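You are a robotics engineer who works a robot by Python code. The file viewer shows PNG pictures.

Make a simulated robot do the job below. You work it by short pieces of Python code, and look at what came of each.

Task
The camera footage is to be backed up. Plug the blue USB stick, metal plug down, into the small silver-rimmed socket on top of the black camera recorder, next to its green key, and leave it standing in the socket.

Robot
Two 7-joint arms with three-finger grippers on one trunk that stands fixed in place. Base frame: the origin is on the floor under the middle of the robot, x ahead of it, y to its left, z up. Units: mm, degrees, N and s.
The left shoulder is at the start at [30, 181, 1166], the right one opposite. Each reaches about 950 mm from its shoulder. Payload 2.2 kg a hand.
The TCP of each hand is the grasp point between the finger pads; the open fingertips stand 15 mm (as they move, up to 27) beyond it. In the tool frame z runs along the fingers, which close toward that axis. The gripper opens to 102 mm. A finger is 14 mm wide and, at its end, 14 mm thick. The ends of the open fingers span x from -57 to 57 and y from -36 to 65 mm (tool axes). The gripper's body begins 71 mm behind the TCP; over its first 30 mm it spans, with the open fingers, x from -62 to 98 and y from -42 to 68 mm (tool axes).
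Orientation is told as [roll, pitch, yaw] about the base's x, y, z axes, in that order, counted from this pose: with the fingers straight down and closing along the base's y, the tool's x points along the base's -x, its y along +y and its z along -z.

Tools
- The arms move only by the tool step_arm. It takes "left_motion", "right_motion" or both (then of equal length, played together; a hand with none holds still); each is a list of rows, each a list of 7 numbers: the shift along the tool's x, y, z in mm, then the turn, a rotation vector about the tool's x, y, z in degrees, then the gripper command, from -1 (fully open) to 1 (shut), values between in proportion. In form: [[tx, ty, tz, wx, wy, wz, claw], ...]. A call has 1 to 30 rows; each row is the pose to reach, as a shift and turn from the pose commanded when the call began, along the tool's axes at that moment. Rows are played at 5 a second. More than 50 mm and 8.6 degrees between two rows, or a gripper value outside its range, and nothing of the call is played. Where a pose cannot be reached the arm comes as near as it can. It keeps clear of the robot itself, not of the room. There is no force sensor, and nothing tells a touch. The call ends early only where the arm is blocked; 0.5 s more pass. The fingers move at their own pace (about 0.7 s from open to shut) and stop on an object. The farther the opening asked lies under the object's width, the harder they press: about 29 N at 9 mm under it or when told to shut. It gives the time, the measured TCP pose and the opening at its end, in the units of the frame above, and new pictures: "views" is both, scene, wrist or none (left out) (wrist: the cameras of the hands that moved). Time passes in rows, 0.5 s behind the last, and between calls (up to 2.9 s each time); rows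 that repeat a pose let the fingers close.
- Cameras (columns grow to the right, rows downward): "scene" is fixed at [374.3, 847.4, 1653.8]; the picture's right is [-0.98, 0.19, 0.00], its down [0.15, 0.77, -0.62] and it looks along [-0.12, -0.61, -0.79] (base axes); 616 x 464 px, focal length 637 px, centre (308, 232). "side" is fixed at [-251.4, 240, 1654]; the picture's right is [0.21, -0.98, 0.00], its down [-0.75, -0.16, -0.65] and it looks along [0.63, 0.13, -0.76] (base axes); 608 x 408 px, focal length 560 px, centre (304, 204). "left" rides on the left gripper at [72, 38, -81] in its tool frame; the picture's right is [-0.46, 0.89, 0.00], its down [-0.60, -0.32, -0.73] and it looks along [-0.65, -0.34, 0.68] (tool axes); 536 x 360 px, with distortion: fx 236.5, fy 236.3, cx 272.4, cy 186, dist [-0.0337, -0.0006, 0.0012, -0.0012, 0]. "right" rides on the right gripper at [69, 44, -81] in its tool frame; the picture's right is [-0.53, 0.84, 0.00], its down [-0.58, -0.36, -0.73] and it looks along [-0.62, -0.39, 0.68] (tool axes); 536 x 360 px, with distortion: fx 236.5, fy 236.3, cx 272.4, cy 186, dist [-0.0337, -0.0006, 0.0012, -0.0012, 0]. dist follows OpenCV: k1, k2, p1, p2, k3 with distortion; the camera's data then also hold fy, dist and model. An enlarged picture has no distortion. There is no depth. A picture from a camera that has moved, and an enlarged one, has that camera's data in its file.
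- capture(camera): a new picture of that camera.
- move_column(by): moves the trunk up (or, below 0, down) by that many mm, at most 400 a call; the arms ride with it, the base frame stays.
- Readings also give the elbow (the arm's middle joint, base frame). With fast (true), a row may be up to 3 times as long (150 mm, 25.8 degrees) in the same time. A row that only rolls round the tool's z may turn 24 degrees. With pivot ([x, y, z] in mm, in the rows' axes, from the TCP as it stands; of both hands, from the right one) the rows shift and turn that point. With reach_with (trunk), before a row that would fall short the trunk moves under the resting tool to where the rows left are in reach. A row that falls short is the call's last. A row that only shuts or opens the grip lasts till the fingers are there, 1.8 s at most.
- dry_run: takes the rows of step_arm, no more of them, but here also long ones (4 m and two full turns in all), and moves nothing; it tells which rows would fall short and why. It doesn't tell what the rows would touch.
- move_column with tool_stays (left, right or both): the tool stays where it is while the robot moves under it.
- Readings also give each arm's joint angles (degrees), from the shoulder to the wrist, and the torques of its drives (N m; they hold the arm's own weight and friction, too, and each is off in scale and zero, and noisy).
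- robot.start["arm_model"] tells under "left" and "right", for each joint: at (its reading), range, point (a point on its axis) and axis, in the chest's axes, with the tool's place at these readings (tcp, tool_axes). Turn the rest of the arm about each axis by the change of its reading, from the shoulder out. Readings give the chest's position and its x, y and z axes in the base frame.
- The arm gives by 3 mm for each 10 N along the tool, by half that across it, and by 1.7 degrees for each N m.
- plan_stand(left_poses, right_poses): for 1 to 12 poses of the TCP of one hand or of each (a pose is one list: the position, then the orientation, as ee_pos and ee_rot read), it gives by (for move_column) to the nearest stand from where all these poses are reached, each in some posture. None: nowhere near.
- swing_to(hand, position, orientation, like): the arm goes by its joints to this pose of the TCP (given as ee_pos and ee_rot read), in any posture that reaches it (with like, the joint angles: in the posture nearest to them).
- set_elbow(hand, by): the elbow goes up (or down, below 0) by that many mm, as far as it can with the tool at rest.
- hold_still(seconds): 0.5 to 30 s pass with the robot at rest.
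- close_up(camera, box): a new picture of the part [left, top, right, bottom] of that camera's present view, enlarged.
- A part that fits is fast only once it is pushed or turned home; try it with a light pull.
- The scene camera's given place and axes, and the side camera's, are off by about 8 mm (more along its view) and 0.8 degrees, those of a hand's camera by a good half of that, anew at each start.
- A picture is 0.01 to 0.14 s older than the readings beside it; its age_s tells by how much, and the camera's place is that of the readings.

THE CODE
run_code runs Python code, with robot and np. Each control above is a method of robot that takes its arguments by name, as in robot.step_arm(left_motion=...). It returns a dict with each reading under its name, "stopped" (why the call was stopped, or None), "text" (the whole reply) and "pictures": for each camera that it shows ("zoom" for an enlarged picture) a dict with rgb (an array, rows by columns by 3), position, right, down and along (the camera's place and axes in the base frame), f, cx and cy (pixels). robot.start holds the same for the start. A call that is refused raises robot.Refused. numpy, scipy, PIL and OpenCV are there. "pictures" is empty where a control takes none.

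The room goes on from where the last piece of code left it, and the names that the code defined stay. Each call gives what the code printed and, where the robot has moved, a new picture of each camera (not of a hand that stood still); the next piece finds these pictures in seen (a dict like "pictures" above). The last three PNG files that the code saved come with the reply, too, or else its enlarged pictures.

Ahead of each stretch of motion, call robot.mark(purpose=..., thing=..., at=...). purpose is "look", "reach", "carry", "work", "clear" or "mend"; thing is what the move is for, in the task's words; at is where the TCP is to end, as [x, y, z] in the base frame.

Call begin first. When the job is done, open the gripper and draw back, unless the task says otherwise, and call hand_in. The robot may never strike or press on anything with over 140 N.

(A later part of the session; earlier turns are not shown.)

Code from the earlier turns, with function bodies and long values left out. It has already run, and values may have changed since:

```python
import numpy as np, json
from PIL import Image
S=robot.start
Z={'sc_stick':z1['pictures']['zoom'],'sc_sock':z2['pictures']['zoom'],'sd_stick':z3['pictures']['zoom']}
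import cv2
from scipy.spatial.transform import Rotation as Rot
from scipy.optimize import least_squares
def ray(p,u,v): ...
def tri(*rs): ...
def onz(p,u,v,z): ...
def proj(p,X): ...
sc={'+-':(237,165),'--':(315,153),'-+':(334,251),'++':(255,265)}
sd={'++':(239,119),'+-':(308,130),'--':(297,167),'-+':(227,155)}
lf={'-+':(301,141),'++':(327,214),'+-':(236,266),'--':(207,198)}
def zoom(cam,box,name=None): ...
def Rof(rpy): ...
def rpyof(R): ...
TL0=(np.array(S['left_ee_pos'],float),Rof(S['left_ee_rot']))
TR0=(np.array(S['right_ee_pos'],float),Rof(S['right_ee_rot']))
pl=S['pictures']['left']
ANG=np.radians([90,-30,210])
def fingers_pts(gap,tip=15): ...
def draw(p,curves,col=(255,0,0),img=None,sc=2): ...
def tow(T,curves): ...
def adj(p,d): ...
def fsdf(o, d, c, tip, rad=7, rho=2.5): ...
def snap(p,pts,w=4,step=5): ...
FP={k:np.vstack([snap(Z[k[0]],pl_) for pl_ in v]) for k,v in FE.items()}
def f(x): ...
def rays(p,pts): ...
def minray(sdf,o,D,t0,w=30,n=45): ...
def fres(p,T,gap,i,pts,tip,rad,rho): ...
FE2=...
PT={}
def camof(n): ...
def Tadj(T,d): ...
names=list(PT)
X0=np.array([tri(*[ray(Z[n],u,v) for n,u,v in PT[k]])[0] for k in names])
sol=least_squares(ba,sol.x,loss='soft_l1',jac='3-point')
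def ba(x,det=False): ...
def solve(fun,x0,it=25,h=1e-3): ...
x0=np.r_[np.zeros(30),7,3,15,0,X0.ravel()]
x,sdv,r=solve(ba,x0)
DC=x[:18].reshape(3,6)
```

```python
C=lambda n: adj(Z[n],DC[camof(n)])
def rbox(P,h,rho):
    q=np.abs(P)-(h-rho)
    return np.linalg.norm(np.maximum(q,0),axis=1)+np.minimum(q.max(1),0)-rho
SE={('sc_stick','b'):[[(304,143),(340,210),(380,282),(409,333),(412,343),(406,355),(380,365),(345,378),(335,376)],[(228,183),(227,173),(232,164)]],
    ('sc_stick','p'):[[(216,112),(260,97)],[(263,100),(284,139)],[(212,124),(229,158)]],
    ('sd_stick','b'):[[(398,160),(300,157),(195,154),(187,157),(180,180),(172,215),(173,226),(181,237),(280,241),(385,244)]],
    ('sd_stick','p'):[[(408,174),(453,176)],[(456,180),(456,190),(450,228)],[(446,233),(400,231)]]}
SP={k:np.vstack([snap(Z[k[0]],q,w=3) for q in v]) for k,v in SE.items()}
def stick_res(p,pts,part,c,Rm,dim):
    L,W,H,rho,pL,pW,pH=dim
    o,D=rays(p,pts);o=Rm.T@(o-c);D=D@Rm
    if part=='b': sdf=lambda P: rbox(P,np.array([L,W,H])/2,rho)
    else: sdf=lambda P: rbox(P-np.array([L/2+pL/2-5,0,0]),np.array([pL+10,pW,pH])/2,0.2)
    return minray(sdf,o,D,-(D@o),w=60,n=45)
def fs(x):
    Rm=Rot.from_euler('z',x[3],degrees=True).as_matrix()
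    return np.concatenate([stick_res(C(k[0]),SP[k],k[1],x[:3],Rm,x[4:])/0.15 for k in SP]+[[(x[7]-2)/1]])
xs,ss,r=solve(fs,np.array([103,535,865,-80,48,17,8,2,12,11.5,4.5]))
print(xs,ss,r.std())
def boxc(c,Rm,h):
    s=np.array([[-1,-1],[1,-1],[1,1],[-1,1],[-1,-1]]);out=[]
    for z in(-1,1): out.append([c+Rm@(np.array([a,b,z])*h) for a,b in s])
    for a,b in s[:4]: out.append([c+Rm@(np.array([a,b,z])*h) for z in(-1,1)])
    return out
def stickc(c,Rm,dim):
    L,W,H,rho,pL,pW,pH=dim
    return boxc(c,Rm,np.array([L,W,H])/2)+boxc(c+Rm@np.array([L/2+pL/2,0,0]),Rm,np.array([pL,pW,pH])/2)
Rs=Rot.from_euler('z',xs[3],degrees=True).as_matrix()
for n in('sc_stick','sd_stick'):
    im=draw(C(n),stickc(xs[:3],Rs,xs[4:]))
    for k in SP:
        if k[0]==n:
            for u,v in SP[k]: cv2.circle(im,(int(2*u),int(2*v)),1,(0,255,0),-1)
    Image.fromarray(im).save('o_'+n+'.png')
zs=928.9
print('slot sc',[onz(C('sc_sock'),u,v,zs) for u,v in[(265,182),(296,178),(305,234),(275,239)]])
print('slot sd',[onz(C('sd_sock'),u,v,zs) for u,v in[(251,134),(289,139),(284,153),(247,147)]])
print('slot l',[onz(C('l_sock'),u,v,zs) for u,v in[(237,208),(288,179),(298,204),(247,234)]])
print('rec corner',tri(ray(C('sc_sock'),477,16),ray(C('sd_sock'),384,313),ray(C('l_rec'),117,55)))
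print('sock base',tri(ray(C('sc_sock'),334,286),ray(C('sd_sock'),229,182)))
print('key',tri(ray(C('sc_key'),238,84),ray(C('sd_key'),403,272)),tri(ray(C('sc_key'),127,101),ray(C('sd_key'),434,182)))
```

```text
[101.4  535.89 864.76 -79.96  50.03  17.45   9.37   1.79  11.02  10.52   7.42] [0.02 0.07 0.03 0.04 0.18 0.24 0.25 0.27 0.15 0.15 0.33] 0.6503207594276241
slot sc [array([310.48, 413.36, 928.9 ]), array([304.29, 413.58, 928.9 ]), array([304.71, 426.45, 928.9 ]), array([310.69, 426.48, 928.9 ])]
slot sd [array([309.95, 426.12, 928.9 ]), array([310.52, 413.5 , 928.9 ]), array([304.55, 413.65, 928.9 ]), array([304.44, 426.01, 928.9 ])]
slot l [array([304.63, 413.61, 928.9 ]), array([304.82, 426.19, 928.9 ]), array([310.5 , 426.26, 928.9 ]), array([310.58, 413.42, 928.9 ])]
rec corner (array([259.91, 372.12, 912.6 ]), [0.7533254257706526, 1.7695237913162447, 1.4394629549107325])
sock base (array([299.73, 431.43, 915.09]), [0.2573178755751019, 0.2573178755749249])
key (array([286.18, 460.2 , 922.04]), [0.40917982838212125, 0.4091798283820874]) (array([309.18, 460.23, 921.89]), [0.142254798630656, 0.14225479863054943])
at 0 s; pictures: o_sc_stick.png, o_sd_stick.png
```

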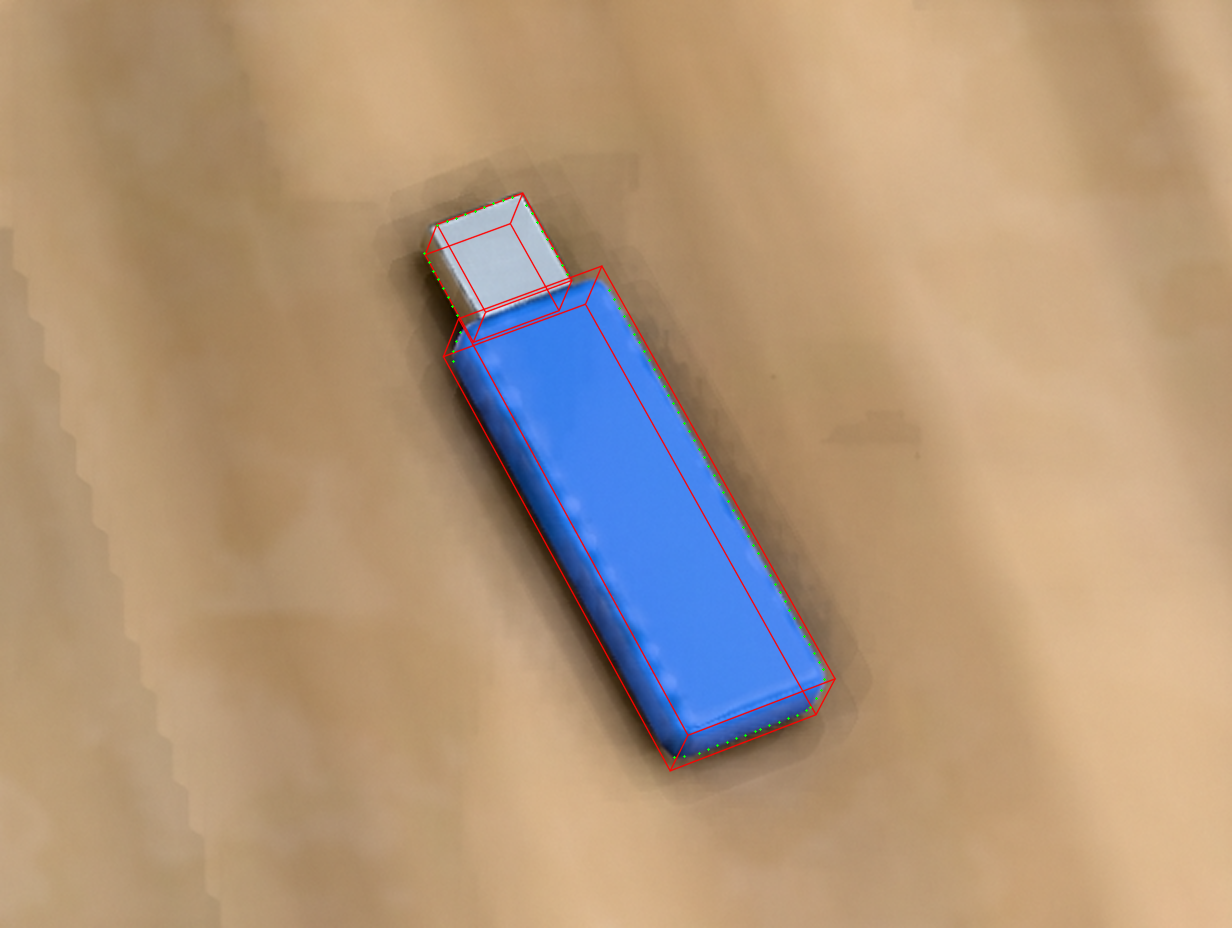

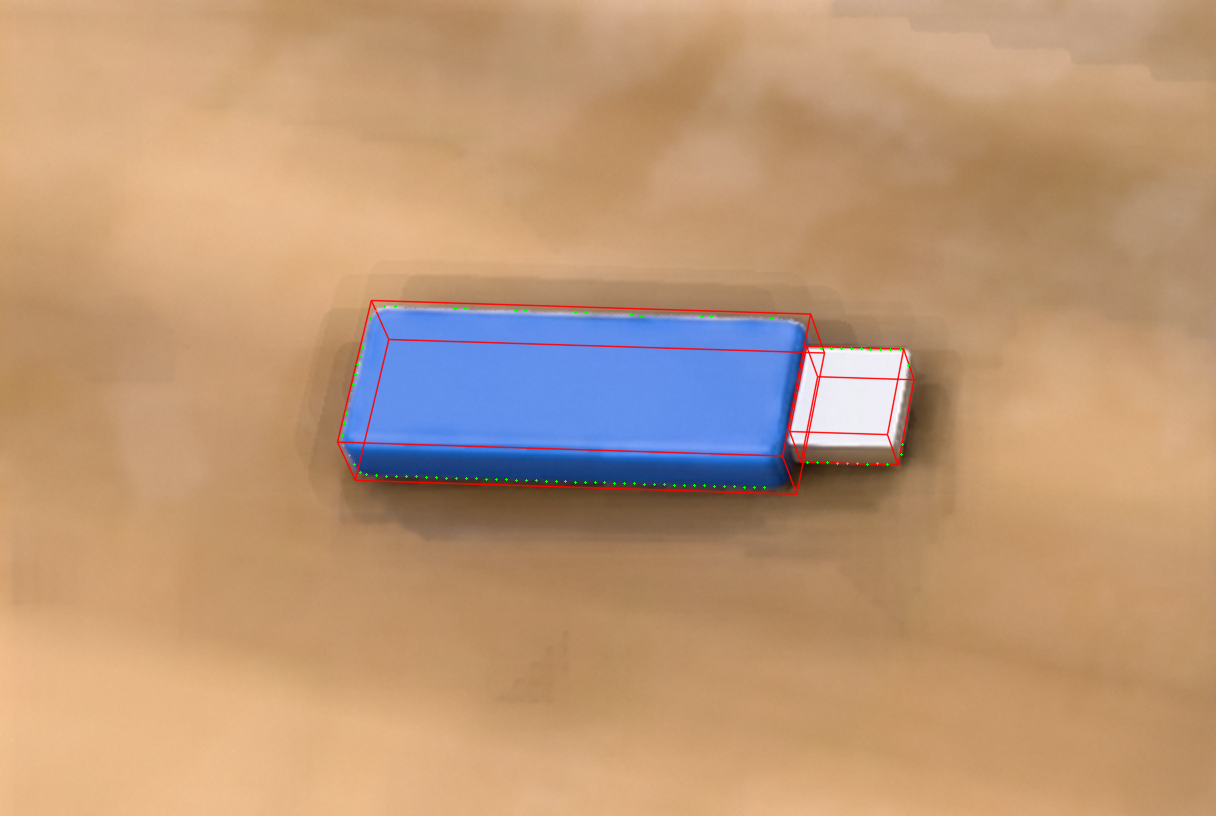

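```python
tool=lambda T,X: T[1].T@(X-T[0])
X,e=tri(ray(C('sc_rh'),281,287),ray(C('l_rh'),288,243),ray(C('sd_rh'),127,141));print('knuckle',tool(TR0,X),e)
print('knuckle face',tool(TR0,tri(ray(C('l_rh'),269,238),ray(C('sd_rh'),126,152))[0]))
X,e=tri(ray(C('sc_rh'),249,88),ray(C('sd_rh'),232,48));print('finger base',tool(TR0,X),e)
X,e=tri(ray(adj(S['pictures']['scene'],DC[0]),398,121),ray(C('sd_lh'),221,188));print('cam box',tool(TL0,X),e)
o,d=ray(adj(S['pictures']['scene'],DC[0]),254,121)
for z in(-110,-100,-90,-80):
    oo=tool(TL0,o);dd=TL0[1].T@d;print('box2',oo+dd*(z-oo[2])/dd[2])
AM=S['arm_model']['left']
def fk(q,dz=0,full=False):
    Rm=np.eye(3);t=np.zeros(3);pts=[]
    for i in range(7):
        a=np.array(AM['axis'][i]);a/=np.linalg.norm(a);p=np.array(AM['point'][i])
        pts.append(Rm@p+t)
        Ri=Rot.from_rotvec(a*np.radians(q[i]-AM['at'][i])).as_matrix()
        t=t+Rm@(p-Ri@p);Rm=Rm@Ri
    off=np.array(S['left_ee_pos'])-np.array(AM['tcp'])+[0,0,dz]
    P=Rm@np.array(AM['tcp'])+t+off;Rt=Rm@np.array(AM['tool_axes']).T
    return (P,Rt,np.array(pts)+off) if full else (P,Rt)
rng=np.array(AM['range'])
def ik(P,Rt,q0,dz=0,w=0.01):
    def f(q):
        p,r=fk(q,dz);return np.r_[p-P,np.degrees(Rot.from_matrix(Rt.T@r).as_rotvec())*3,(q-q0)*w]
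    s=least_squares(f,np.clip(q0,rng[:,0]+1.01,rng[:,1]-1.01),bounds=(rng[:,0]+1,rng[:,1]-1))
    return s.x,np.linalg.norm(s.fun[:6])
sdir=Rs[:,0]
def frame(zdir,udir,phi):
    """tool frame with z along zdir whose direction phi (deg, in the tool's xy) points along udir"""
    z=np.array(zdir,float);u=np.array(udir,float);v=np.cross(z,u)
    return np.array([u,v,z]).T@Rot.from_euler('z',-phi,degrees=True).as_matrix()
q0=np.array(AM['at'])
for phi in(0,60,120,180,240,300):
    Rg=frame([0,0,-1],-sdir,phi);Ri=frame([1,0,0],[0,0,1],phi)
    qg,e=ik(np.array([101,536,888]),Rg,q0)
    print('phi',phi,'grasp',rpyof(Rg),qg,round(e,2))
    # follow a straight blend to the insertion pose
    rv=Rot.from_matrix(Ri@Rg.T).as_rotvec();q=qg;em=0
    for s in np.linspace(0,1,16)[1:]:
        q,e=ik(np.array([101,536,930])*(1-s)+np.array([285,420,975])*s,Rot.from_rotvec(rv*s).as_matrix()@Rg,q,w=0.05);em=max(em,e)
    print('    ins',q,round(em,2),np.degrees(np.linalg.norm(rv)),fk(q,full=True)[2][[3,4,5]].tolist())
```

```text
knuckle [ -0.48  65.28 -34.5 ] [0.316494926666821, 0.4160600065573549, 0.3137426882259934]
knuckle face [  8.38  65.71 -35.24]
finger base [  1.9   38.64 -75.76] [0.2628517486552305, 0.2628517486555064]
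cam box [ 81.73  41.54 -95.41] [0.12363703618098693, 0.12363703618102634]
box2 [ -44.31   34.77 -110.  ]
box2 [ -43.39   23.87 -100.  ]
box2 [-42.48  12.98 -90.  ]
box2 [-41.56   2.08 -80.  ]
phi 0 grasp [  0.     0.   -79.96] [  78.94    9.41   11.5   125.91  -16.16   14.11 -143.85] 0.03
    ins [  85.47  -27.12   94.     86.22  -87.32  -86.86 -171.  ] 16.17 125.9544409617284 [[40.81844512825691, 348.4798124087597, 1320.2377725255585], [47.712903826486865, 399.3057413375102, 1215.1647912801975], [56.63870780384963, 427.3939363940837, 982.0146608452746]]
phi 60 grasp [  0.     0.   -19.96] [ 78.95   6.34  16.89 122.84 -15.34  14.82 -84.7 ] 0.01
    ins [  85.43  -25.61   94.     86.65  -85.85  -87.94 -115.08] 106.57 125.9544409617284 [[41.33218422186911, 352.57390375823076, 1315.8173709019236], [48.06707072062093, 399.7969528609103, 1209.0664227220836], [56.498768018290264, 419.9505407779772, 975.0785183878007]]
phi 120 grasp [ 0.    0.   40.04] [ 78.95   2.6   23.3  119.1  -14.32  15.87 -25.76] 0.0
    ins [  74.58  -67.93   94.     96.36   71.78   55.8  -171.  ] 124.79 125.9544409617284 [[17.453791423288017, 207.15490066544692, 1389.207187507552], [47.86133917256841, 300.8769073136714, 1326.2571556592247], [101.0104913997302, 437.5622607992385, 1142.6274147127767]]
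phi 180 grasp [  0.     0.   100.04] [ 78.95  -1.31  29.84 115.16 -13.26  17.14  33.14] 0.01
    ins [  85.47  -27.07   94.     86.16   92.67   86.86 -171.  ] 8.7 125.9544409617284 [[40.83195684722763, 348.62632580251227, 1320.083814413087], [47.725509276818016, 399.46347709996434, 1215.0162029295263], [56.639586907946295, 427.55202876861335, 981.8656668264673]]
phi 240 grasp [  0.     0.   160.04] [ 78.94  -4.95  35.79 111.47 -12.31  18.49  92.14] 0.01
    ins [  85.43  -25.57   94.     86.61   94.14   87.94 -115.07] 0.26 125.9544409617284 [[41.34254777692392, 352.67167895022203, 1315.708995679746], [48.07752016775916, 399.89853099970713, 1208.959735296403], [56.49874771229696, 420.03565484687465, 974.9700364423575]]
phi 300 grasp [   0.      0.   -139.96] [  77.04   21.58  -11.47  140.62  -47.01    9.77 -171.  ] 12.78
    ins [  74.57  -68.04   94.     96.46 -108.2   -55.78 -171.  ] 124.82 125.9544409617284 [[17.332474879591622, 206.73938353730165, 1389.2423440974976], [47.75912421577249, 300.4604769511294, 1326.3001828739614], [100.96323910527639, 437.1597966138221, 1142.6967565372465]]
at 0 s; pictures: none, as the robot has not moved
```

```python
plc=adj(pl,DC[2]);TL0a=Tadj(TL0,x[18:24])
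CAMT=(tool(TL0a,plc['position']),TL0a[1].T@np.array([plc['right'],plc['down'],plc['along']]).T)
print(CAMT)
def handcam(P,Rt,f=500,cx=200,cy=150):
    M=Rt@CAMT[1];return dict(position=P+Rt@CAMT[0],right=M[:,0],down=M[:,1],along=M[:,2],f=f,cx=cx,cy=cy)
def seg(P,a,b,r):
    ab=b-a;t=np.clip((P-a)@ab/(ab@ab),0,1);return np.linalg.norm(P-a-t[:,None]*ab,axis=1)-r
def hand_sdf(P,Rf=20.7,tip=27):
    d=[]
    for a in ANG:
        e=np.array([np.cos(a),np.sin(a),0]);tg=np.array([-e[1],e[0],0]);zz=np.array([0,0,1.])
        A=np.linalg.norm((P-Rf*e)[:,:2],axis=1)-5;B=np.abs(P[:,2]-(tip-27))-25
        d.append(np.hypot(np.maximum(A,0),np.maximum(B,0))+np.minimum(np.maximum(A,B),0)-2)
        k=(Rf+7.2)*e+(tip-50)*zz;Q=P-k;A=np.hypot(Q@e,Q[:,2])-9;B=np.abs(Q@tg)-9
        d.append(np.hypot(np.maximum(A,0),np.maximum(B,0))+np.minimum(np.maximum(A,B),0))
        d.append(seg(P,k,30*e-76*zz,7.5))
    A=np.linalg.norm(P[:,:2],axis=1)-42;B=np.abs(P[:,2]+155)-84
    d.append(np.hypot(np.maximum(A,0),np.maximum(B,0))+np.minimum(np.maximum(A,B),0))
    return np.min(d,0)
SO=np.array([307.5,419.9,928.9])
def render(p,P,Rt,sc_,W=400,H=300,t0=10):
    uu,vv=np.meshgrid(np.arange(W),np.arange(H));o,D=rays(p,np.c_[uu.ravel(),vv.ravel()])
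    def parts(X):
        return np.array([hand_sdf((X-P)@Rt),rbox(X-sc_,np.array([4.3,8.7,25]),1.5),rbox(X-sc_+[0,0,31],np.array([2.15,5.7,6]),.1),
          np.maximum(rbox(X-SO+[0,0,7],np.array([8,11.5,7]),.1),-rbox(X-SO,np.array([2.95,6.35,12]),.1)),rbox(X-[380,550,887],np.array([120,178,27.5]),2),X[:,2]-860])
    t=np.full(len(D),float(t0))
    for _ in range(45): t+=np.clip(parts(o+t[:,None]*D).min(0),-5,200)
    X=o+t[:,None]*D;d=parts(X);i=d.argmin(0)
    n=np.stack([parts(X+0.1*e).min(0)-d.min(0) for e in np.eye(3)],1)/0.1
    col=np.array([[140,110,200],[50,100,255],[255,255,120],[240,240,240],[60,60,70],[200,160,110]])[i]*(0.6+0.4*np.clip(n@np.array([-.4,.3,.85]),-1,1))[:,None]
    return np.clip(col,0,255).reshape(H,W,3).astype(np.uint8)
def aim(p,X,f):
    q=dict(p);q.pop('dist',None);q.pop('fy',None);q['f']=f;q['cx']=q['cy']=0;u=proj(q,X);q['cx']=200-u[0];q['cy']=150-u[1];return q
rows=[]
for phi,sg in((0,1),(60,-1),(120,1)):
    Ri=frame([1,0,0],[0,0,1],phi);sc_=SO+[0,0,37+3]
    P=sc_+np.array([-23,5.2*sg,2])
    rows.append(np.hstack([render(aim(handcam(P,Ri),SO+[0,0,15],550),P,Ri,sc_),render(aim(C('sc_sock'),SO+[0,0,15],3600),P,Ri,sc_,t0=600),render(aim(C('sd_sock'),SO+[0,0,15],3600),P,Ri,sc_,t0=600)]))
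Image.fromarray(np.vstack(rows)).save('sim.png')
```

```text
(array([ 69.71,  32.05, -75.23]), array([[-0.48, -0.6 , -0.64],
       [ 0.88, -0.32, -0.35],
       [ 0.01, -0.73,  0.68]]))
at 0 s; pictures: sim.png
```

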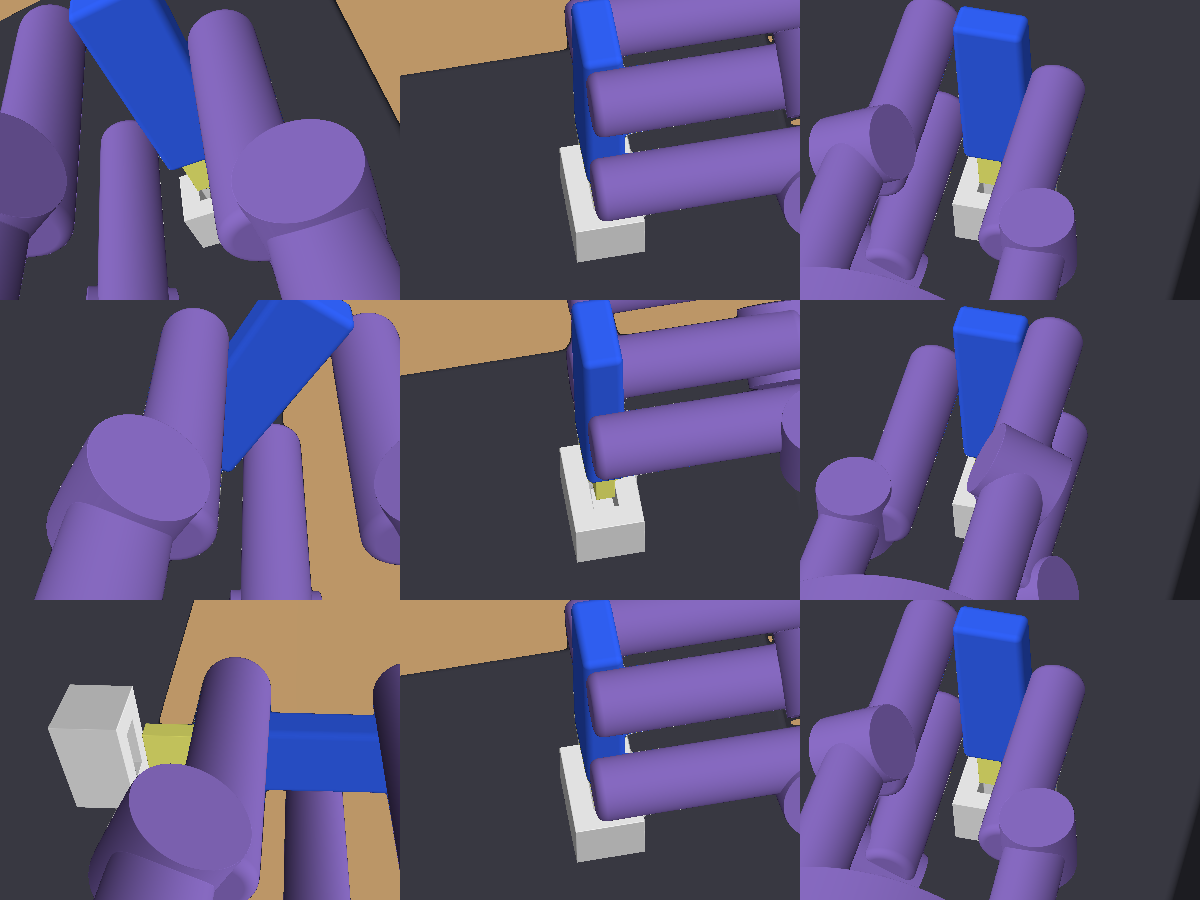

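```python
phi=120
Rg=frame([0,0,-1],-sdir,phi);Ri=frame([1,0,0],[0,0,1],phi)
print(rpyof(Rg),rpyof(Ri))
Pg=np.array([101,536,888.]);Pi=np.array([284.5,425,956.])
print(robot.plan_stand(left_poses=[list(Pg)+list(rpyof(Rg)),list(Pi)+list(rpyof(Ri)),list(Pi+[0,0,40])+list(rpyof(Ri)),list(Pi+[-60,0,10])+list(rpyof(Ri))]))
for dz in(100,0,-80,-160,-240):
    print('dz',dz,'grasp',*ik(Pg,Rg,q0,dz))
    for seed in([85,-25,60,100,94,88,125],[85,-25,60,100,-86,-88,-55]):
        for P in (Pi,Pi+[0,0,40],Pi+[-60,0,10]):
            q,e=ik(P,Ri,np.array(seed,float),dz);print('   ',q,round(e,2),fk(q,dz,True)[2][3])
```

```text
[ 0.    0.   40.04] [ 90. -30. -90.]
{'stopped': None, 'text': 'by: 0.0', 'by': 0.0, 'pictures': {}}
dz 100 grasp [ 79.96  10.5   38.9  104.46 -28.75   7.37 -11.96] 0.005986773324945636
    [ 86.18  17.53  75.62  77.85  93.8   89.28 109.02] 0.0 [  49.11  453.76 1302.37]
    [ 86.     7.93  76.9   84.13  93.95  89.11 111.05] 0.0 [  47.99  441.46 1343.15]
    [ 96.57  15.29  75.85  79.29  83.55  90.96 109.55] 0.0 [   6.07  450.65 1312.54]
    [ 86.18  17.5   75.64  77.88 -86.2  -89.28 -71.  ] 0.0 [  49.1   453.71 1302.44]
    [ 86.     7.91  76.91  84.16 -86.05 -89.11 -68.97] 0.0 [  47.99  441.4  1343.22]
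    [ 96.57  15.26  75.87  79.31 -96.45 -90.97 -70.47] 0.0 [   6.06  450.6  1312.61]
dz 0 grasp [ 78.95   2.6   23.3  119.1  -14.32  15.87 -25.76] 0.004160858845007694
    [ 85.7   -5.31  75.94  94.24  94.16  88.75 115.12] 0.0 [  45.7   416.79 1303.38]
    [ 85.48 -13.14  73.46 101.09  94.29  88.43 118.57] 0.0 [  43.68  395.88 1342.18]
    [ 97.28  -7.12  75.3   95.77  83.02  91.88 115.97] 0.0 [  11.93  411.82 1313.01]
    [ 85.7   -5.33  75.95  94.27 -85.83 -88.76 -64.9 ] 0.0 [  45.69  416.72 1303.44]
    [ 85.48 -13.16  73.47 101.12 -85.7  -88.44 -61.44] 0.0 [  43.68  395.81 1342.24]
    [ 97.28  -7.14  75.31  95.79 -96.99 -91.88 -64.05] 0.0 [  11.93  411.75 1313.07]
dz -80 grasp [ 78.01  -6.85  17.62 122.66  -9.17  27.33 -30.5 ] 0.004105088461592898
    [ 85.23 -20.16  69.78 107.61  94.4   88.03 122.74] 0.0 [  41.18  370.83 1299.05]
    [ 84.96 -26.51  65.23 113.5   94.45  87.53 127.72] 0.0 [  38.12  341.26 1332.9 ]
    [ 97.97 -21.6   68.68 108.85  82.71  93.11 123.89] 0.0 [  19.58  364.12 1307.43]
    [ 85.23 -20.18  69.78 107.65 -85.6  -88.03 -57.28] 0.0 [  41.18  370.75 1299.11]
    [ 84.96 -26.53  65.24 113.53 -85.55 -87.53 -52.3 ] 0.0 [  38.12  341.17 1332.95]
    [ 97.98 -21.62  68.69 108.88 -97.3  -93.12 -56.12] 0.0 [  19.58  364.04 1307.48]
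dz -160 grasp [ 76.89 -14.14  11.4  123.2   -7.07  40.29 -32.2 ] 0.0036610445278710936
    [ 84.66 -32.31  60.2  118.45  94.42  86.92 133.59] 0.0 [  34.47  307.31 1282.37]
    [ 84.32 -37.69  55.06 122.22  94.29  86.2  140.31] 0.0 [  30.24  270.02 1306.08]
    [ 98.83 -33.53  59.04 119.11  82.75  94.97 135.09] 0.0 [  30.71  299.25 1288.2 ]
    [ 84.66 -32.33  60.2  118.48 -85.57 -86.92 -46.43] 0.0 [  34.46  307.21 1282.4 ]
    [ 84.32 -37.71  55.07 122.25 -85.7  -86.2  -39.71] 0.0 [  30.23  269.92 1306.1 ]
    [ 98.83 -33.55  59.04 119.14 -97.25 -94.98 -44.93] 0.0 [  30.73  299.16 1288.23]
dz -240 grasp [ 75.56 -18.99   5.51 120.5   -6.21  53.78 -32.67] 0.0033457521959817304
    [ 83.94 -42.65  50.18 124.62  94.02  85.4  147.73] 0.0 [  25.59  231.44 1243.11]
    [ 83.51 -47.12  45.82 125.59  93.6   84.53 155.59] 0.0 [  20.69  194.25 1253.54]
    [ 99.89 -43.64  49.29 124.54  83.52  97.43 149.42] 0.0 [  44.93  224.22 1245.49]
    [ 83.94 -42.67  50.19 124.65 -85.98 -85.4  -32.29] 0.0 [  25.58  231.34 1243.12]
    [ 83.5  -47.14  45.82 125.62 -86.4  -84.54 -24.43] 0.0 [  20.68  194.15 1253.54]
    [ 99.9  -43.66  49.3  124.57 -96.49 -97.44 -30.6 ] 0.0 [  44.95  224.12 1245.5 ]
at 0 s; pictures: scene, side
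```

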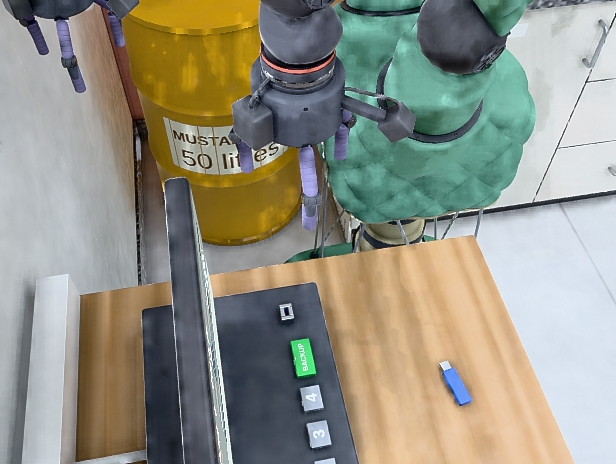

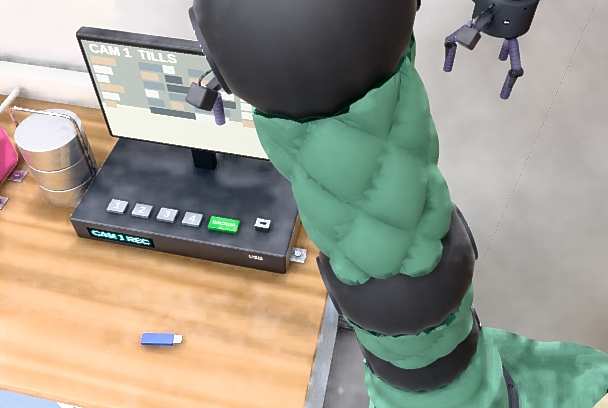

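```python
CMD=[TL0[0].copy(),Rof([0,0,0])];CLAW=-1.0
def row(P,Rt,claw,base=None):
    b=base or CMD
    return [*map(float,b[1].T@(P-b[0])),*map(float,np.degrees(Rot.from_matrix(b[1].T@Rt).as_rotvec())),float(claw)]
def sstep(s): return s*s*(3-2*s)
def blend(A,B,n,c0,c1,ease=sstep):
    rv=Rot.from_matrix(B[1]@A[1].T).as_rotvec();out=[]
    for i in range(1,n+1):
        s=ease(i/n);out.append((A[0]+(B[0]-A[0])*s,Rot.from_rotvec(rv*s).as_matrix()@A[1],c0+(c1-c0)*s))
    return out
LOG=[]
def play(poses,**k):
    global CMD,CLAW,LAST
    r=robot.step_arm(left_motion=[row(*p) for p in poses],**k)
    CMD=[poses[-1][0].copy(),poses[-1][1].copy()];CLAW=poses[-1][2];LAST=r;LOG.append(r)
    T=meas(r)
    print('stopped',r['stopped'],'t',r['time_s'],'pos',T[0],'err',T[0]-CMD[0],'rot err',np.degrees(Rot.from_matrix(T[1]@CMD[1].T).as_rotvec()),'gap',r['left_finger_gap'])
    print('q',r['left_joint angles'],'tq',r['left_joint torques'],'chest',r['chest position'])
    return r
def meas(r): return (np.array(r['left_ee_pos'],float),Rof(r['left_ee_rot']))
e210=np.array([np.cos(ANG[2]),np.sin(ANG[2]),0]);e120=np.array([-.5,np.sqrt(.75),0])
Pg=xs[:3]+Rg@(-5.2*e210+2.0*e120);Pg[2]=888.5
print(Pg)
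H1=(Pg+[0,0,35],Rg)
app=blend(CMD,H1,14,-1,0.05)
print(robot.dry_run(left_motion=[row(*p) for p in app])['text'])
# the turn, by joints, in both wrist postures
qa,_=ik(Pg+[0,0,40],Rg,q0)
for seed in([85,-5,75,95,94,88,118],[85,-5,75,95,-86,-88,-62]):
    qb,_=ik(Pi+[-10,0,30],Ri,np.array(seed,float))
    print(qa,qb)
    for s in np.linspace(0,1,9):
        P,Rt=fk(qa+(qb-qa)*s);print('  ',P,Rt[:,2],Rt@e120)
```

```text
[ 95.93 536.95 888.5 ]
every row is in reach
[ 79.36  -2.44  20.47 121.3  -10.32  21.36 -30.31] [ 87.52 -10.82  73.59  99.91  92.38  89.13 117.34]
   [ 95.93 536.95 928.5 ] [-0. -0. -1.] [-0.17  0.98  0.  ]
   [100.68 481.33 912.26] [ 0.05 -0.21 -0.98] [-0.65  0.73 -0.19]
   [119.87 430.13 906.83] [ 0.16 -0.4  -0.9 ] [-0.93  0.25 -0.27]
   [150.23 389.85 911.24] [ 0.32 -0.53 -0.79] [-0.94 -0.28 -0.19]
   [186.71 365.21 923.23] [ 0.51 -0.58 -0.64] [-0.73 -0.69  0.05]
   [223.17 358.39 939.72] [ 0.69 -0.54 -0.47] [-0.4  -0.84  0.37]
   [253.31 368.7  957.46] [ 0.85 -0.42 -0.3 ] [-0.11 -0.71  0.69]
   [271.69 392.76 973.54] [ 0.96 -0.23 -0.14] [ 0.04 -0.39  0.92]
   [274.5 425.  986. ] [ 1. -0.  0.] [-0. -0.  1.]
[ 79.36  -2.44  20.47 121.3  -10.32  21.36 -30.31] [ 87.52 -10.84  73.59  99.94 -87.62 -89.14 -62.67]
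   [ 95.93 536.95 928.5 ] [-0. -0. -1.] [-0.17  0.98  0.  ]
   [ 99.85 572.48 910.94] [ 0.04  0.19 -0.98] [0.04 0.98 0.19]
   [118.56 597.17 900.55] [ 0.15  0.33 -0.93] [0.25 0.9  0.36]
   [148.91 606.67 896.67] [ 0.31  0.42 -0.85] [0.41 0.75 0.52]
   [185.7  598.49 899.37] [ 0.5   0.44 -0.74] [0.49 0.56 0.67]
   [222.58 572.55 909.31] [ 0.69  0.39 -0.6 ] [0.49 0.36 0.79]
   [253.08 531.43 927.18] [ 0.85  0.29 -0.43] [0.4  0.18 0.9 ]
   [271.65 480.06 953.09] [ 0.96  0.15 -0.23] [0.22 0.06 0.97]
   [274.5 425.  986. ] [ 1. -0.  0.] [-0. -0.  1.]
at 0 s; pictures: scene, side
```

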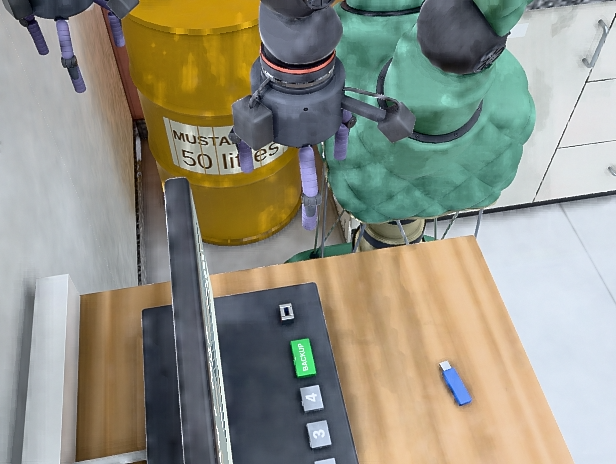

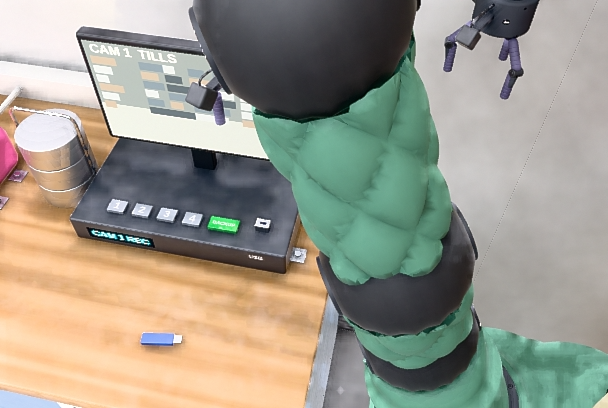

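```python
robot.mark(purpose='reach',thing='blue USB stick',at=[float(v) for v in Pg])
r=play(app,views='both')
T1=meas(r);P1=r['pictures']
def box_around(p,X,w,h):
    u,v=proj(p,X);return [float(u-w/2),float(v-h/2),float(u+w/2),float(v+h/2)]
def clipbox(b,W,H):
    w=b[2]-b[0];h=b[3]-b[1];l=min(max(b[0],0),W-w);t=min(max(b[1],0),H-h);return [int(l),int(t),int(l+w),int(t+h)]
zoom('scene',clipbox(box_around(adj(P1['scene'],DC[0]),xs[:3]+[0,0,25],130,100),616,464),'sc_h1')
zoom('side',clipbox(box_around(adj(P1['side'],DC[1]),xs[:3]+[0,0,25],120,80),608,408),'sd_h1')
zoom('left',clipbox(box_around(adj(P1['left'],DC[2]),xs[:3]+[0,0,20],210,140),536,360),'l_h1')
```

```text
stopped None t 4.1 pos [ 94.5 535.6 926.5] err [-1.43 -1.35  3.  ] rot err [ 0.06 -0.08  0.06] gap 46.7
q [79.4, -2.4, 20.6, 121.7, -10.1, 20.5, -30.5] tq [0.17, -13.1, -10.41, -3.93, 0.18, 0.04, 0.01] chest [2.7, 2.2, 1163.4]
Traceback (most recent call last):
  File "code17", line 9, in <module>
    zoom('side',clipbox(box_around(adj(P1['side'],DC[1]),xs[:3]+[0,0,25],120,80),608,408),'sd_h1')
                                       ~~^^^^^^^^
KeyError: 'side'
at 4 s; pictures: scene, left, side, sc_h1.png
```

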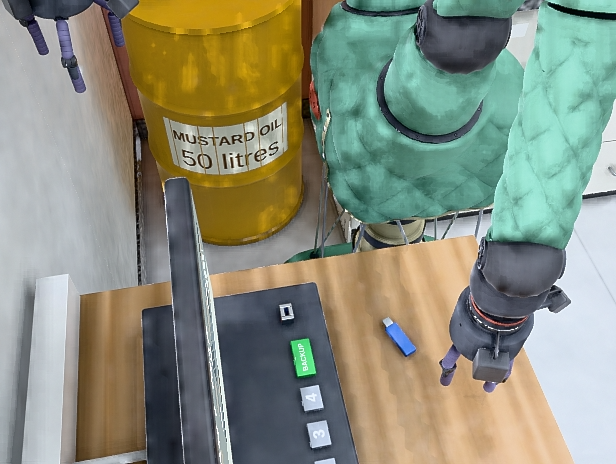

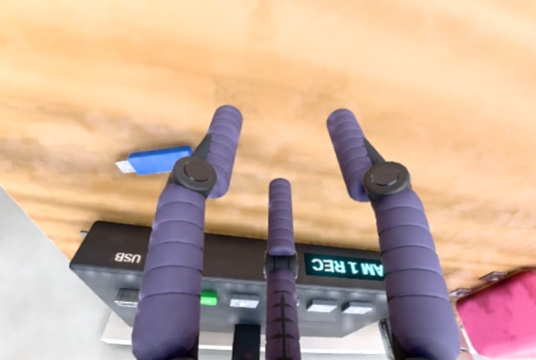

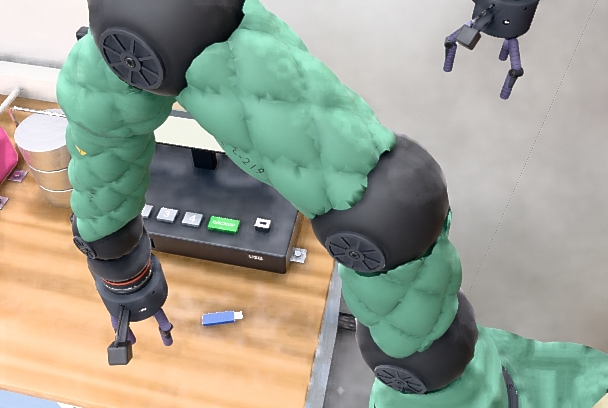

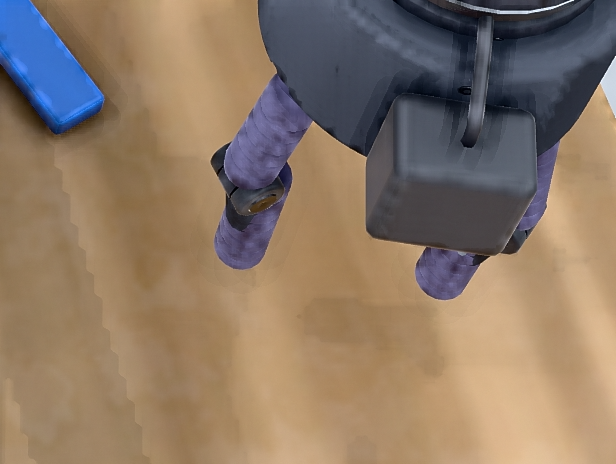

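```python
P1=dict(seen)
zoom('scene',[360,300,440,375],'sc_s2')
zoom('side',[183,288,263,348],'sd_s2')
zoom('left',[105,125,205,195],'l_s2')
```

```text
at 4 s; pictures: sc_s2.png, sd_s2.png, l_s2.png
```

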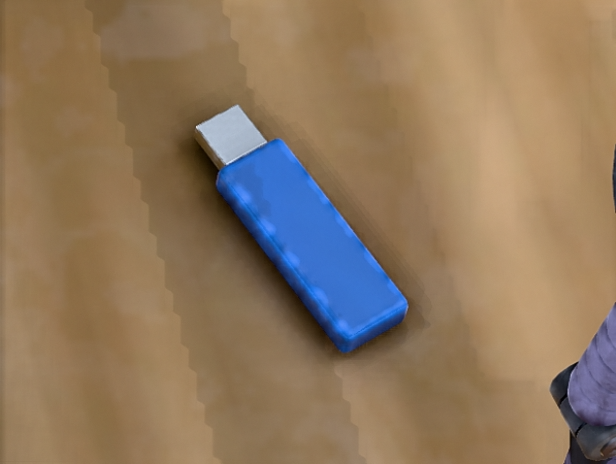

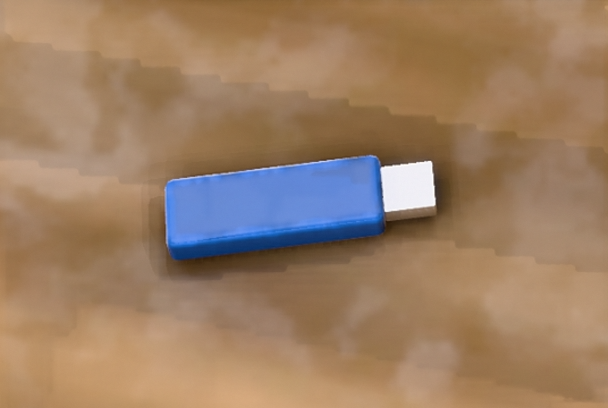

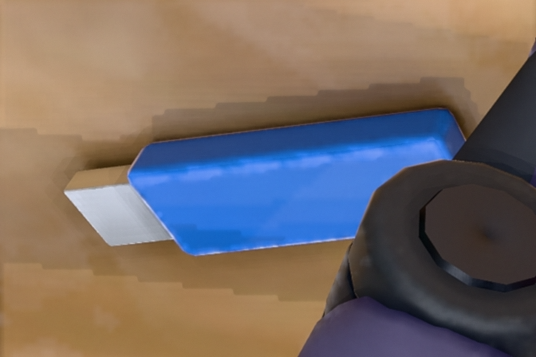

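```python
Z['sc_lh1']=Z['sc_h1']
zoom('side',[95,300,200,370],'sd_lh1')
zoom('left',[185,95,380,225],'l_lh1')
zoom('left',[40,210,200,320],'l_rec1')
```

```text
at 4 s; pictures: sd_lh1.png, l_lh1.png, l_rec1.png
```

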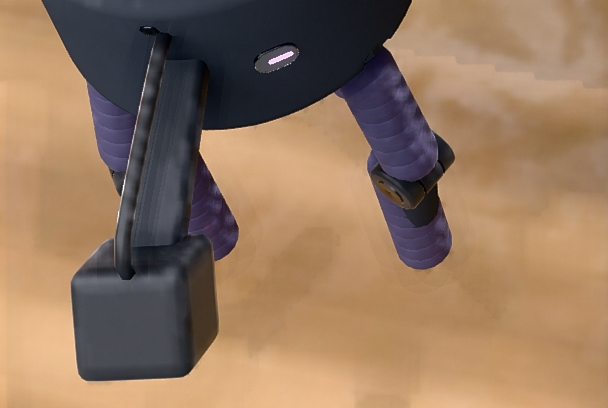

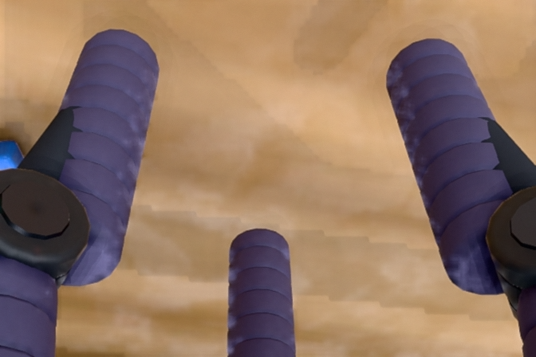

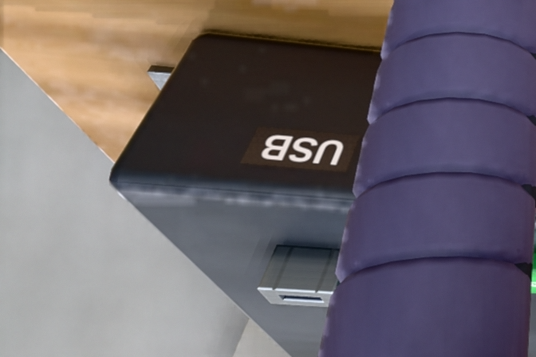

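```python
for nm,p,T in(('start',pl,TL0),('call',r['pictures']['left'],T1),('seen',P1['left'],T1),('zoom',Z['l_s2'],T1)):
    print(nm,tool(T,p['position']),np.round(T[1].T@p['along'],4).tolist())
FE3={('sc_lh1',2):[[(226,212),(215,240),(216,255),(226,266),(243,269),(259,263),(272,237),(290,190)]],
     ('sc_lh1',0):[[(423,252),(416,270),(418,286),(428,297),(445,300),(461,293),(475,270)]],
     ('sd_lh1',0):[[(200,158),(222,195),(238,228),(238,243),(230,254),(217,261)]],
     ('sd_lh1',1):[[(383,210),(398,252),(406,265),(422,269),(441,263),(451,247),(450,232),(441,205)]],
     ('l_lh1',1):[[(62,104),(82,52),(91,36),(110,29),(132,32),(150,45),(159,68),(145,135),(130,215),(122,255)]],
     ('l_lh1',0):[[(442,262),(420,195),(400,130),(387,85),(388,68),(399,50),(420,40),(440,39),(458,49),(475,80),(492,114)]],
     ('l_lh1',2):[[(228,350),(229,290),(230,247),(238,234),(259,228),(280,233),(289,247),(292,295),(295,350)]]}
FP1={k:np.vstack([snap(Z[k[0]],q,w=3) for q in v]) for k,v in FE3.items()}
SE2={('sc_s2','b'):[[(285,143),(320,188),(360,240),(404,296),(408,305),(404,318),(378,335),(350,352),(341,351)],[(217,188),(217,176),(221,170)]],
    ('sc_s2','p'):[[(197,125),(236,105)],[(240,108),(266,140)]],
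    ('sd_s2','b'):[[(376,155),(280,167),(173,178),(166,183),(165,210),(167,243),(174,258),(182,260),(280,247),(378,236)]],
    ('sd_s2','p'):[[(384,166),(430,161)],[(434,166),(437,208)],[(433,215),(389,220)]],
    ('l_s2','b'):[[(130,172),(142,150),(152,142),(300,124),(438,107),(450,111),(466,138)],[(350,238),(270,247),(197,255),(186,252),(176,241)]],
    ('l_s2','p'):[[(128,166),(80,171)],[(76,174),(66,189)],[(67,195),(106,243)],[(112,246),(168,240)]]}
SP2={k:np.vstack([snap(Z[k[0]],q,w=3) for q in v]) for k,v in SE2.items()}
PT['plug3']=[('sc_s2',195,126),('sd_s2',433,161),('l_s2',109,246)]
PT['plug4']=[('sc_s2',238,105),('sd_s2',436,206),('l_s2',65,192)]
PT['so--']=PT['so--'][:3]+[('l_rec1',258,288)]
PT['so+-']=PT['so+-'][:3]+[('l_rec1',271,304)]
names=list(PT);X0=np.array([tri(*[ray(C(n),u,v) for n,u,v in PT[k]])[0] for k in names])
STATE={'l_s2':1,'l_lh1':1,'l_rec1':1,'sc_lh1':1,'sd_lh1':1}
TS=[TL0,T1]
def hcam(p,T,ct):
    q=dict(p);M=T[1]@ct[1];q['position']=T[0]+T[1]@ct[0];q['right'],q['down'],q['along']=M.T;return q
CAM0=(CAMT[0].copy(),CAMT[1].copy())
def unpack(x):
    ct=(CAM0[0]+x[12:15],CAM0[1]@Rot.from_rotvec(np.radians(x[15:18])).as_matrix())
    Ts=[Tadj(TL0,x[18:24]),Tadj(T1,x[34:40])]
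    def cam(n):
        c=camof(n)
        return hcam(Z[n],Ts[STATE.get(n,0)],ct) if c==2 else adj(Z[n],x[6*c:6*c+6])
    return ct,Ts,cam
def ba2(x,det=False):
    ct,Ts,cam=unpack(x);TRa=Tadj(TR0,x[24:30]);rad,rho,tip,dR=x[30:34];tip1,dR1=x[40:42];st=x[42:53];X=x[53:].reshape(-1,3)
    r=[];info={};cams={}
    def cm(n):
        if n not in cams: cams[n]=cam(n)
        return cams[n]
    def add(k,e,sig): r.append(e/sig/np.sqrt(max(len(e)/12,1)));info[k]=(float(round(e.mean(),2)),float(round(e.std(),2)))
    for k in FP: add(k,fres(cm(k[0]),TRa if k[0].endswith('rh') else Ts[0],99.9+2*dR,k[1],FP[k],tip,rad,rho),0.2)
    for k in FP1: add(k,fres(cm(k[0]),Ts[1],46.7+2*dR1,k[1],FP1[k],tip1,rad,rho),0.2)
    Rm=Rot.from_euler('z',st[3],degrees=True).as_matrix()
    for k in SP2: add(k,stick_res(cm(k[0]),SP2[k],k[1],st[:3],Rm,st[4:]),0.15)
    for j,k in enumerate(names):
        for n,u,v in PT[k]:
            e=proj(cm(n),X[j])-(u,v);r.append(e/1.0);info[k,n]=e
    r+=[x[0:3]/[8,8,12],x[3:6]/0.8,x[6:9]/[8,8,12],x[9:12]/.8,x[12:15]/5,x[15:18]/0.45,x[18:21]/0.5,x[21:24]/0.12,x[24:27]/0.5,x[27:30]/0.12,x[34:37]/0.5,x[37:40]/0.12,[(tip-15)/0.4,(rho-3)/1,dR/3,(st[7]-1.8)/.7]]
    return info if det else np.concatenate(r)
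c0=(X0[names.index('plug3')]+X0[names.index('plug4')])/2;print(c0)
x1=x.copy()
x0=np.r_[x1[:12],np.zeros(6),x1[18:34],np.zeros(6),26.5,1,c0[0]-12,c0[1]+35,864.8,-71,50,17.5,8.5,1.8,11.5,11.4,4.4,X0.ravel()]
x2,sdv,rr=solve(ba2,x0)
print(rr@rr,len(rr))
print(x2[:30].reshape(-1,6),x2[30:34],x2[34:40],x2[40:42]);print('sd',sdv[30:42]);print('stick',x2[42:53],sdv[42:53])
for k,X,s in zip(names,x2[53:].reshape(-1,3),sdv[53:].reshape(-1,3)): print(k,X,s)
for k,v in ba2(x2,True).items(): print(k,v)
```

```text
start [ 71.74  37.06 -81.94] [-0.6478, -0.3387, 0.6825]
call [ 72.57  36.92 -82.23] [-0.6466, -0.3401, 0.6828]
seen [ 72.57  36.92 -82.23] [-0.6466, -0.3401, 0.6828]
zoom [ 72.57  36.92 -82.23] [-0.6466, -0.3401, 0.6828]
[167.5  420.48 866.07]
316.1848639804952 1447
[[ 6.23 -3.22  4.05 -0.57  0.45 -0.29]
 [ 1.42 -5.52 -0.01  0.17  0.42 -0.11]
 [ 0.01 -0.05 -0.19  0.05  0.01 -0.01]
 [-0.24  0.02 -0.31  0.03 -0.09  0.06]
 [ 0.26  0.21  0.15 -0.02  0.1  -0.13]] [ 6.82  2.22 15.01  1.22] [-0.01 -0.21  0.14 -0.05 -0.03 -0.1 ] [27.26  1.12]
sd [0.02 0.39 0.4  0.07 0.42 0.41 0.43 0.08 0.08 0.06 0.44 0.05]
stick [154.87 455.61 863.93 -70.02  50.09  18.26   8.95   2.37  11.81  11.81   4.83] [0.42 0.41 0.66 0.1  0.3  0.28 0.4  0.37 0.25 0.16 0.25]
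so+- [315.42 408.49 928.27] [0.37 0.38 0.67]
so-- [299.64 408.44 927.92] [0.37 0.38 0.66]
so-+ [299.59 431.62 928.45] [0.37 0.38 0.7 ]
so++ [315.51 431.54 928.11] [0.37 0.39 0.7 ]
plug1 [113.   501.1  866.45] [0.46 0.45 0.75]
plug2 [101.91 499.13 866.22] [0.47 0.45 0.75]
keyB [294.69 503.73 921.99] [0.39 0.41 0.69]
plug3 [173.09 422.71 866.05] [0.43 0.4  0.69]
plug4 [162.07 419.06 866.03] [0.43 0.4  0.7 ]
('l_f1', 1) (-0.05, 0.25)
('l_f2', 0) (-0.07, 0.23)
('l_f3', 2) (0.01, 0.13)
('sc_lh', 2) (0.21, 0.25)
('sc_lh', 0) (0.07, 0.32)
('sc_lh', 1) (0.07, 0.22)
('sc_rh', 2) (0.02, 0.17)
('sc_rh', 0) (0.02, 0.09)
('sc_rh', 1) (0.02, 0.22)
('sd_rh', 0) (-0.03, 0.18)
('sd_rh', 2) (0.04, 0.07)
('sd_rh', 1) (0.01, 0.14)
('l_rh', 0) (-0.05, 0.16)
('l_rh', 2) (-0.01, 0.13)
('sd_lh', 0) (-0.04, 0.25)
('sc_lh1', 2) (-0.06, 0.22)
('sc_lh1', 0) (0.03, 0.11)
('sd_lh1', 0) (-0.04, 0.19)
('sd_lh1', 1) (-0.01, 0.12)
('l_lh1', 1) (-0.09, 0.23)
('l_lh1', 0) (-0.11, 0.26)
('l_lh1', 2) (0.07, 0.06)
('sc_s2', 'b') (-0.0, 0.06)
('sc_s2', 'p') (-0.05, 0.05)
('sd_s2', 'b') (-0.01, 0.05)
('sd_s2', 'p') (0.03, 0.04)
('l_s2', 'b') (0.01, 0.08)
('l_s2', 'p') (0.02, 0.03)
('so+-', 'sc_sock') [-0.79 -0.43]
('so+-', 'sd_sock') [-0.27  0.23]
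('so+-', 'l_sock') [ 0.19 -0.74]
('so+-', 'l_rec1') [-0.18 -0.02]
('so--', 'sc_sock') [-0.63 -0.18]
('so--', 'sd_sock') [-0.92  1.16]
('so--', 'l_sock') [-0.01  0.07]
('so--', 'l_rec1') [-0.22  0.35]
('so-+', 'sc_sock') [1.01 0.32]
('so-+', 'sd_sock') [-0.4   0.44]
('so-+', 'l_sock') [0.01 1.33]
('so++', 'sc_sock') [-0.2 -0.1]
('so++', 'sd_sock') [ 0.54 -0.2 ]
('so++', 'l_sock') [ 0.23 -0.51]
('plug1', 'sc_stick') [-0.4  -0.24]
('plug1', 'sd_stick') [-0.42  0.23]
('plug2', 'sc_stick') [-0.8  -0.49]
('plug2', 'sd_stick') [-0.85  0.46]
('keyB', 'sc_key') [0.41 0.31]
('keyB', 'sd_key') [ 0.41 -0.28]
('plug3', 'sc_s2') [-0.3   0.23]
('plug3', 'sd_s2') [-0.43  0.02]
('plug3', 'l_s2') [-0.33 -0.08]
('plug4', 'sc_s2') [-0.81 -0.25]
('plug4', 'sd_s2') [-1.27 -0.93]
('plug4', 'l_s2') [-0.46 -0.91]
at 4 s; pictures: none, as the robot has not moved
```

```python
CT,TSa,camf=unpack(x2);DC=np.array([x2[0:6],x2[6:12],DC[2]])
st=x2[42:53];DIM=np.array([50,18,9,2.2,12,11.9,4.6])
SO=np.mean([x2[53:].reshape(-1,3)[names.index('so'+k)] for k in sc],0);print('socket',SO)
Rs=Rot.from_euler('z',st[3],degrees=True).as_matrix();sdir=Rs[:,0]
Rg=frame([0,0,-1],-sdir,120)
Pg=st[:3]+Rg@(-5.0*e210+2.0*e120);Pg[2]=859.5+27.3+0.7
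OFF=TSa[1][0]-CMD[0];print('offset',OFF,'Pg',Pg,rpyof(Rg))
qn=np.array(LAST['left_joint angles'],float)
qg,e=ik(Pg,Rg,qn);print(qg,e)
def bez(pts,s):
    p=[np.array(a,float) for a in pts]
    while len(p)>1: p=[a*(1-s)+b*s for a,b in zip(p[:-1],p[1:])]
    return p[0]
end=Pg+[0,0,4]-OFF
n=9;rv=Rot.from_matrix(Rg@CMD[1].T).as_rotvec();ps=[]
for i in range(1,n+1):
    s=sstep(i/n)
    ps.append((bez([CMD[0],end+[-10,14,36],end+[0,0,30],end],s),Rot.from_rotvec(rv*min(1,s*1.3)).as_matrix()@CMD[1],CLAW))
for p in ps: print(p[0]+OFF-Pg)
print(robot.dry_run(left_motion=[row(*p) for p in ps])['text'])
```

```text
socket [307.54 420.02 928.19]
offset [-1.44 -1.56  3.14] Pg [149.48 455.78 887.5 ] [ 0.    0.   49.98]
[ 66.86 -15.33  46.26 116.82 -29.92  15.84  10.84] 0.011013506767390404
[-50.48  73.04  39.21]
[-39.58  57.16  39.1 ]
[-26.62  38.33  38.13]
[-15.15  21.73  35.39]
[-7.03 10.03 30.25]
[-2.45  3.48 22.79]
[-0.53  0.74 14.25]
[-0.04  0.05  7.  ]
[0. 0. 4.]
every row is in reach
at 4 s; pictures: scene, side
```

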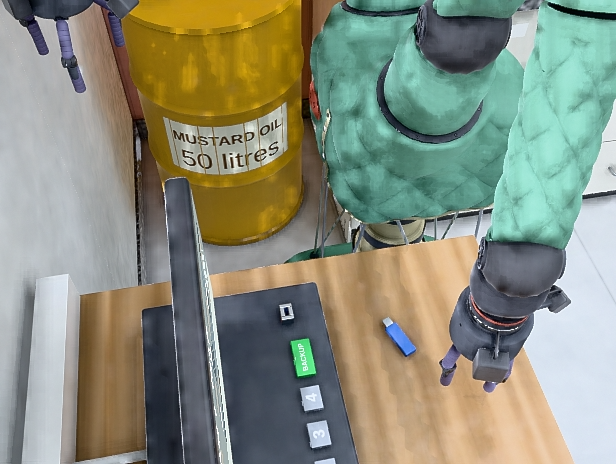

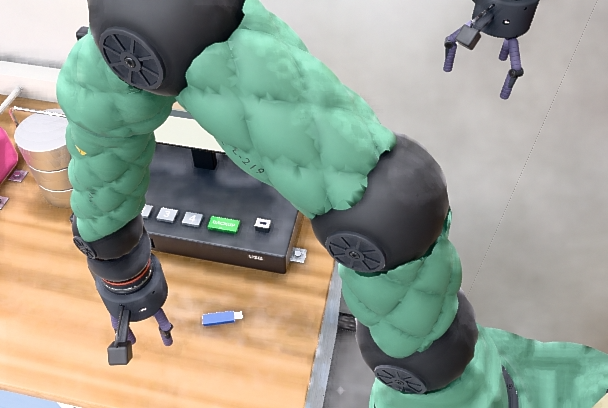

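```python
robot.mark(purpose='reach',thing='blue USB stick',at=[float(v) for v in Pg])
r=play(ps)
T2=meas(r);print('to grasp',Pg-T2[0])
zoom('left',[185,95,380,225],'l_g2')
zoom('scene',clipbox(box_around(adj(S['pictures']['scene'],DC[0]),st[:3]+[0,0,5],100,75),616,464),'sc_g2')
zoom('side',clipbox(box_around(adj(S['pictures']['side'],DC[1]),st[:3]+[0,0,5],90,60),608,408),'sd_g2')
def CC(n,T): return hcam(Z[n],T,CT) if camof(n)==2 else adj(Z[n],DC[camof(n)])
for n in('l_g2','sc_g2','sd_g2'):
    im=draw(CC(n,T2),stickc(st[:3],Rs,DIM));im=draw(CC(n,T2),tow(T2,fingers_pts(r['left_finger_gap']+2.2,27.3)[::4]),(0,255,0),im)
    Image.fromarray(im).save('o_'+n+'.png')
```

```text
stopped None t 6.4 pos [150.6 457.2 890.2] err [-0.32 -0.15  1.84] rot err [-0.01  0.14  0.02] gap 46.7
q [66.5, -9.6, 37.7, 121.8, -34.7, 14.0, 16.1] tq [-0.39, -10.52, -9.31, -3.12, 0.04, -0.11, 0.14] chest [2.8, 2.1, 1163.4]
to grasp [-1.12 -1.42 -2.7 ]
at 6 s; pictures: scene, left, side, o_l_g2.png, o_sc_g2.png, o_sd_g2.png
```

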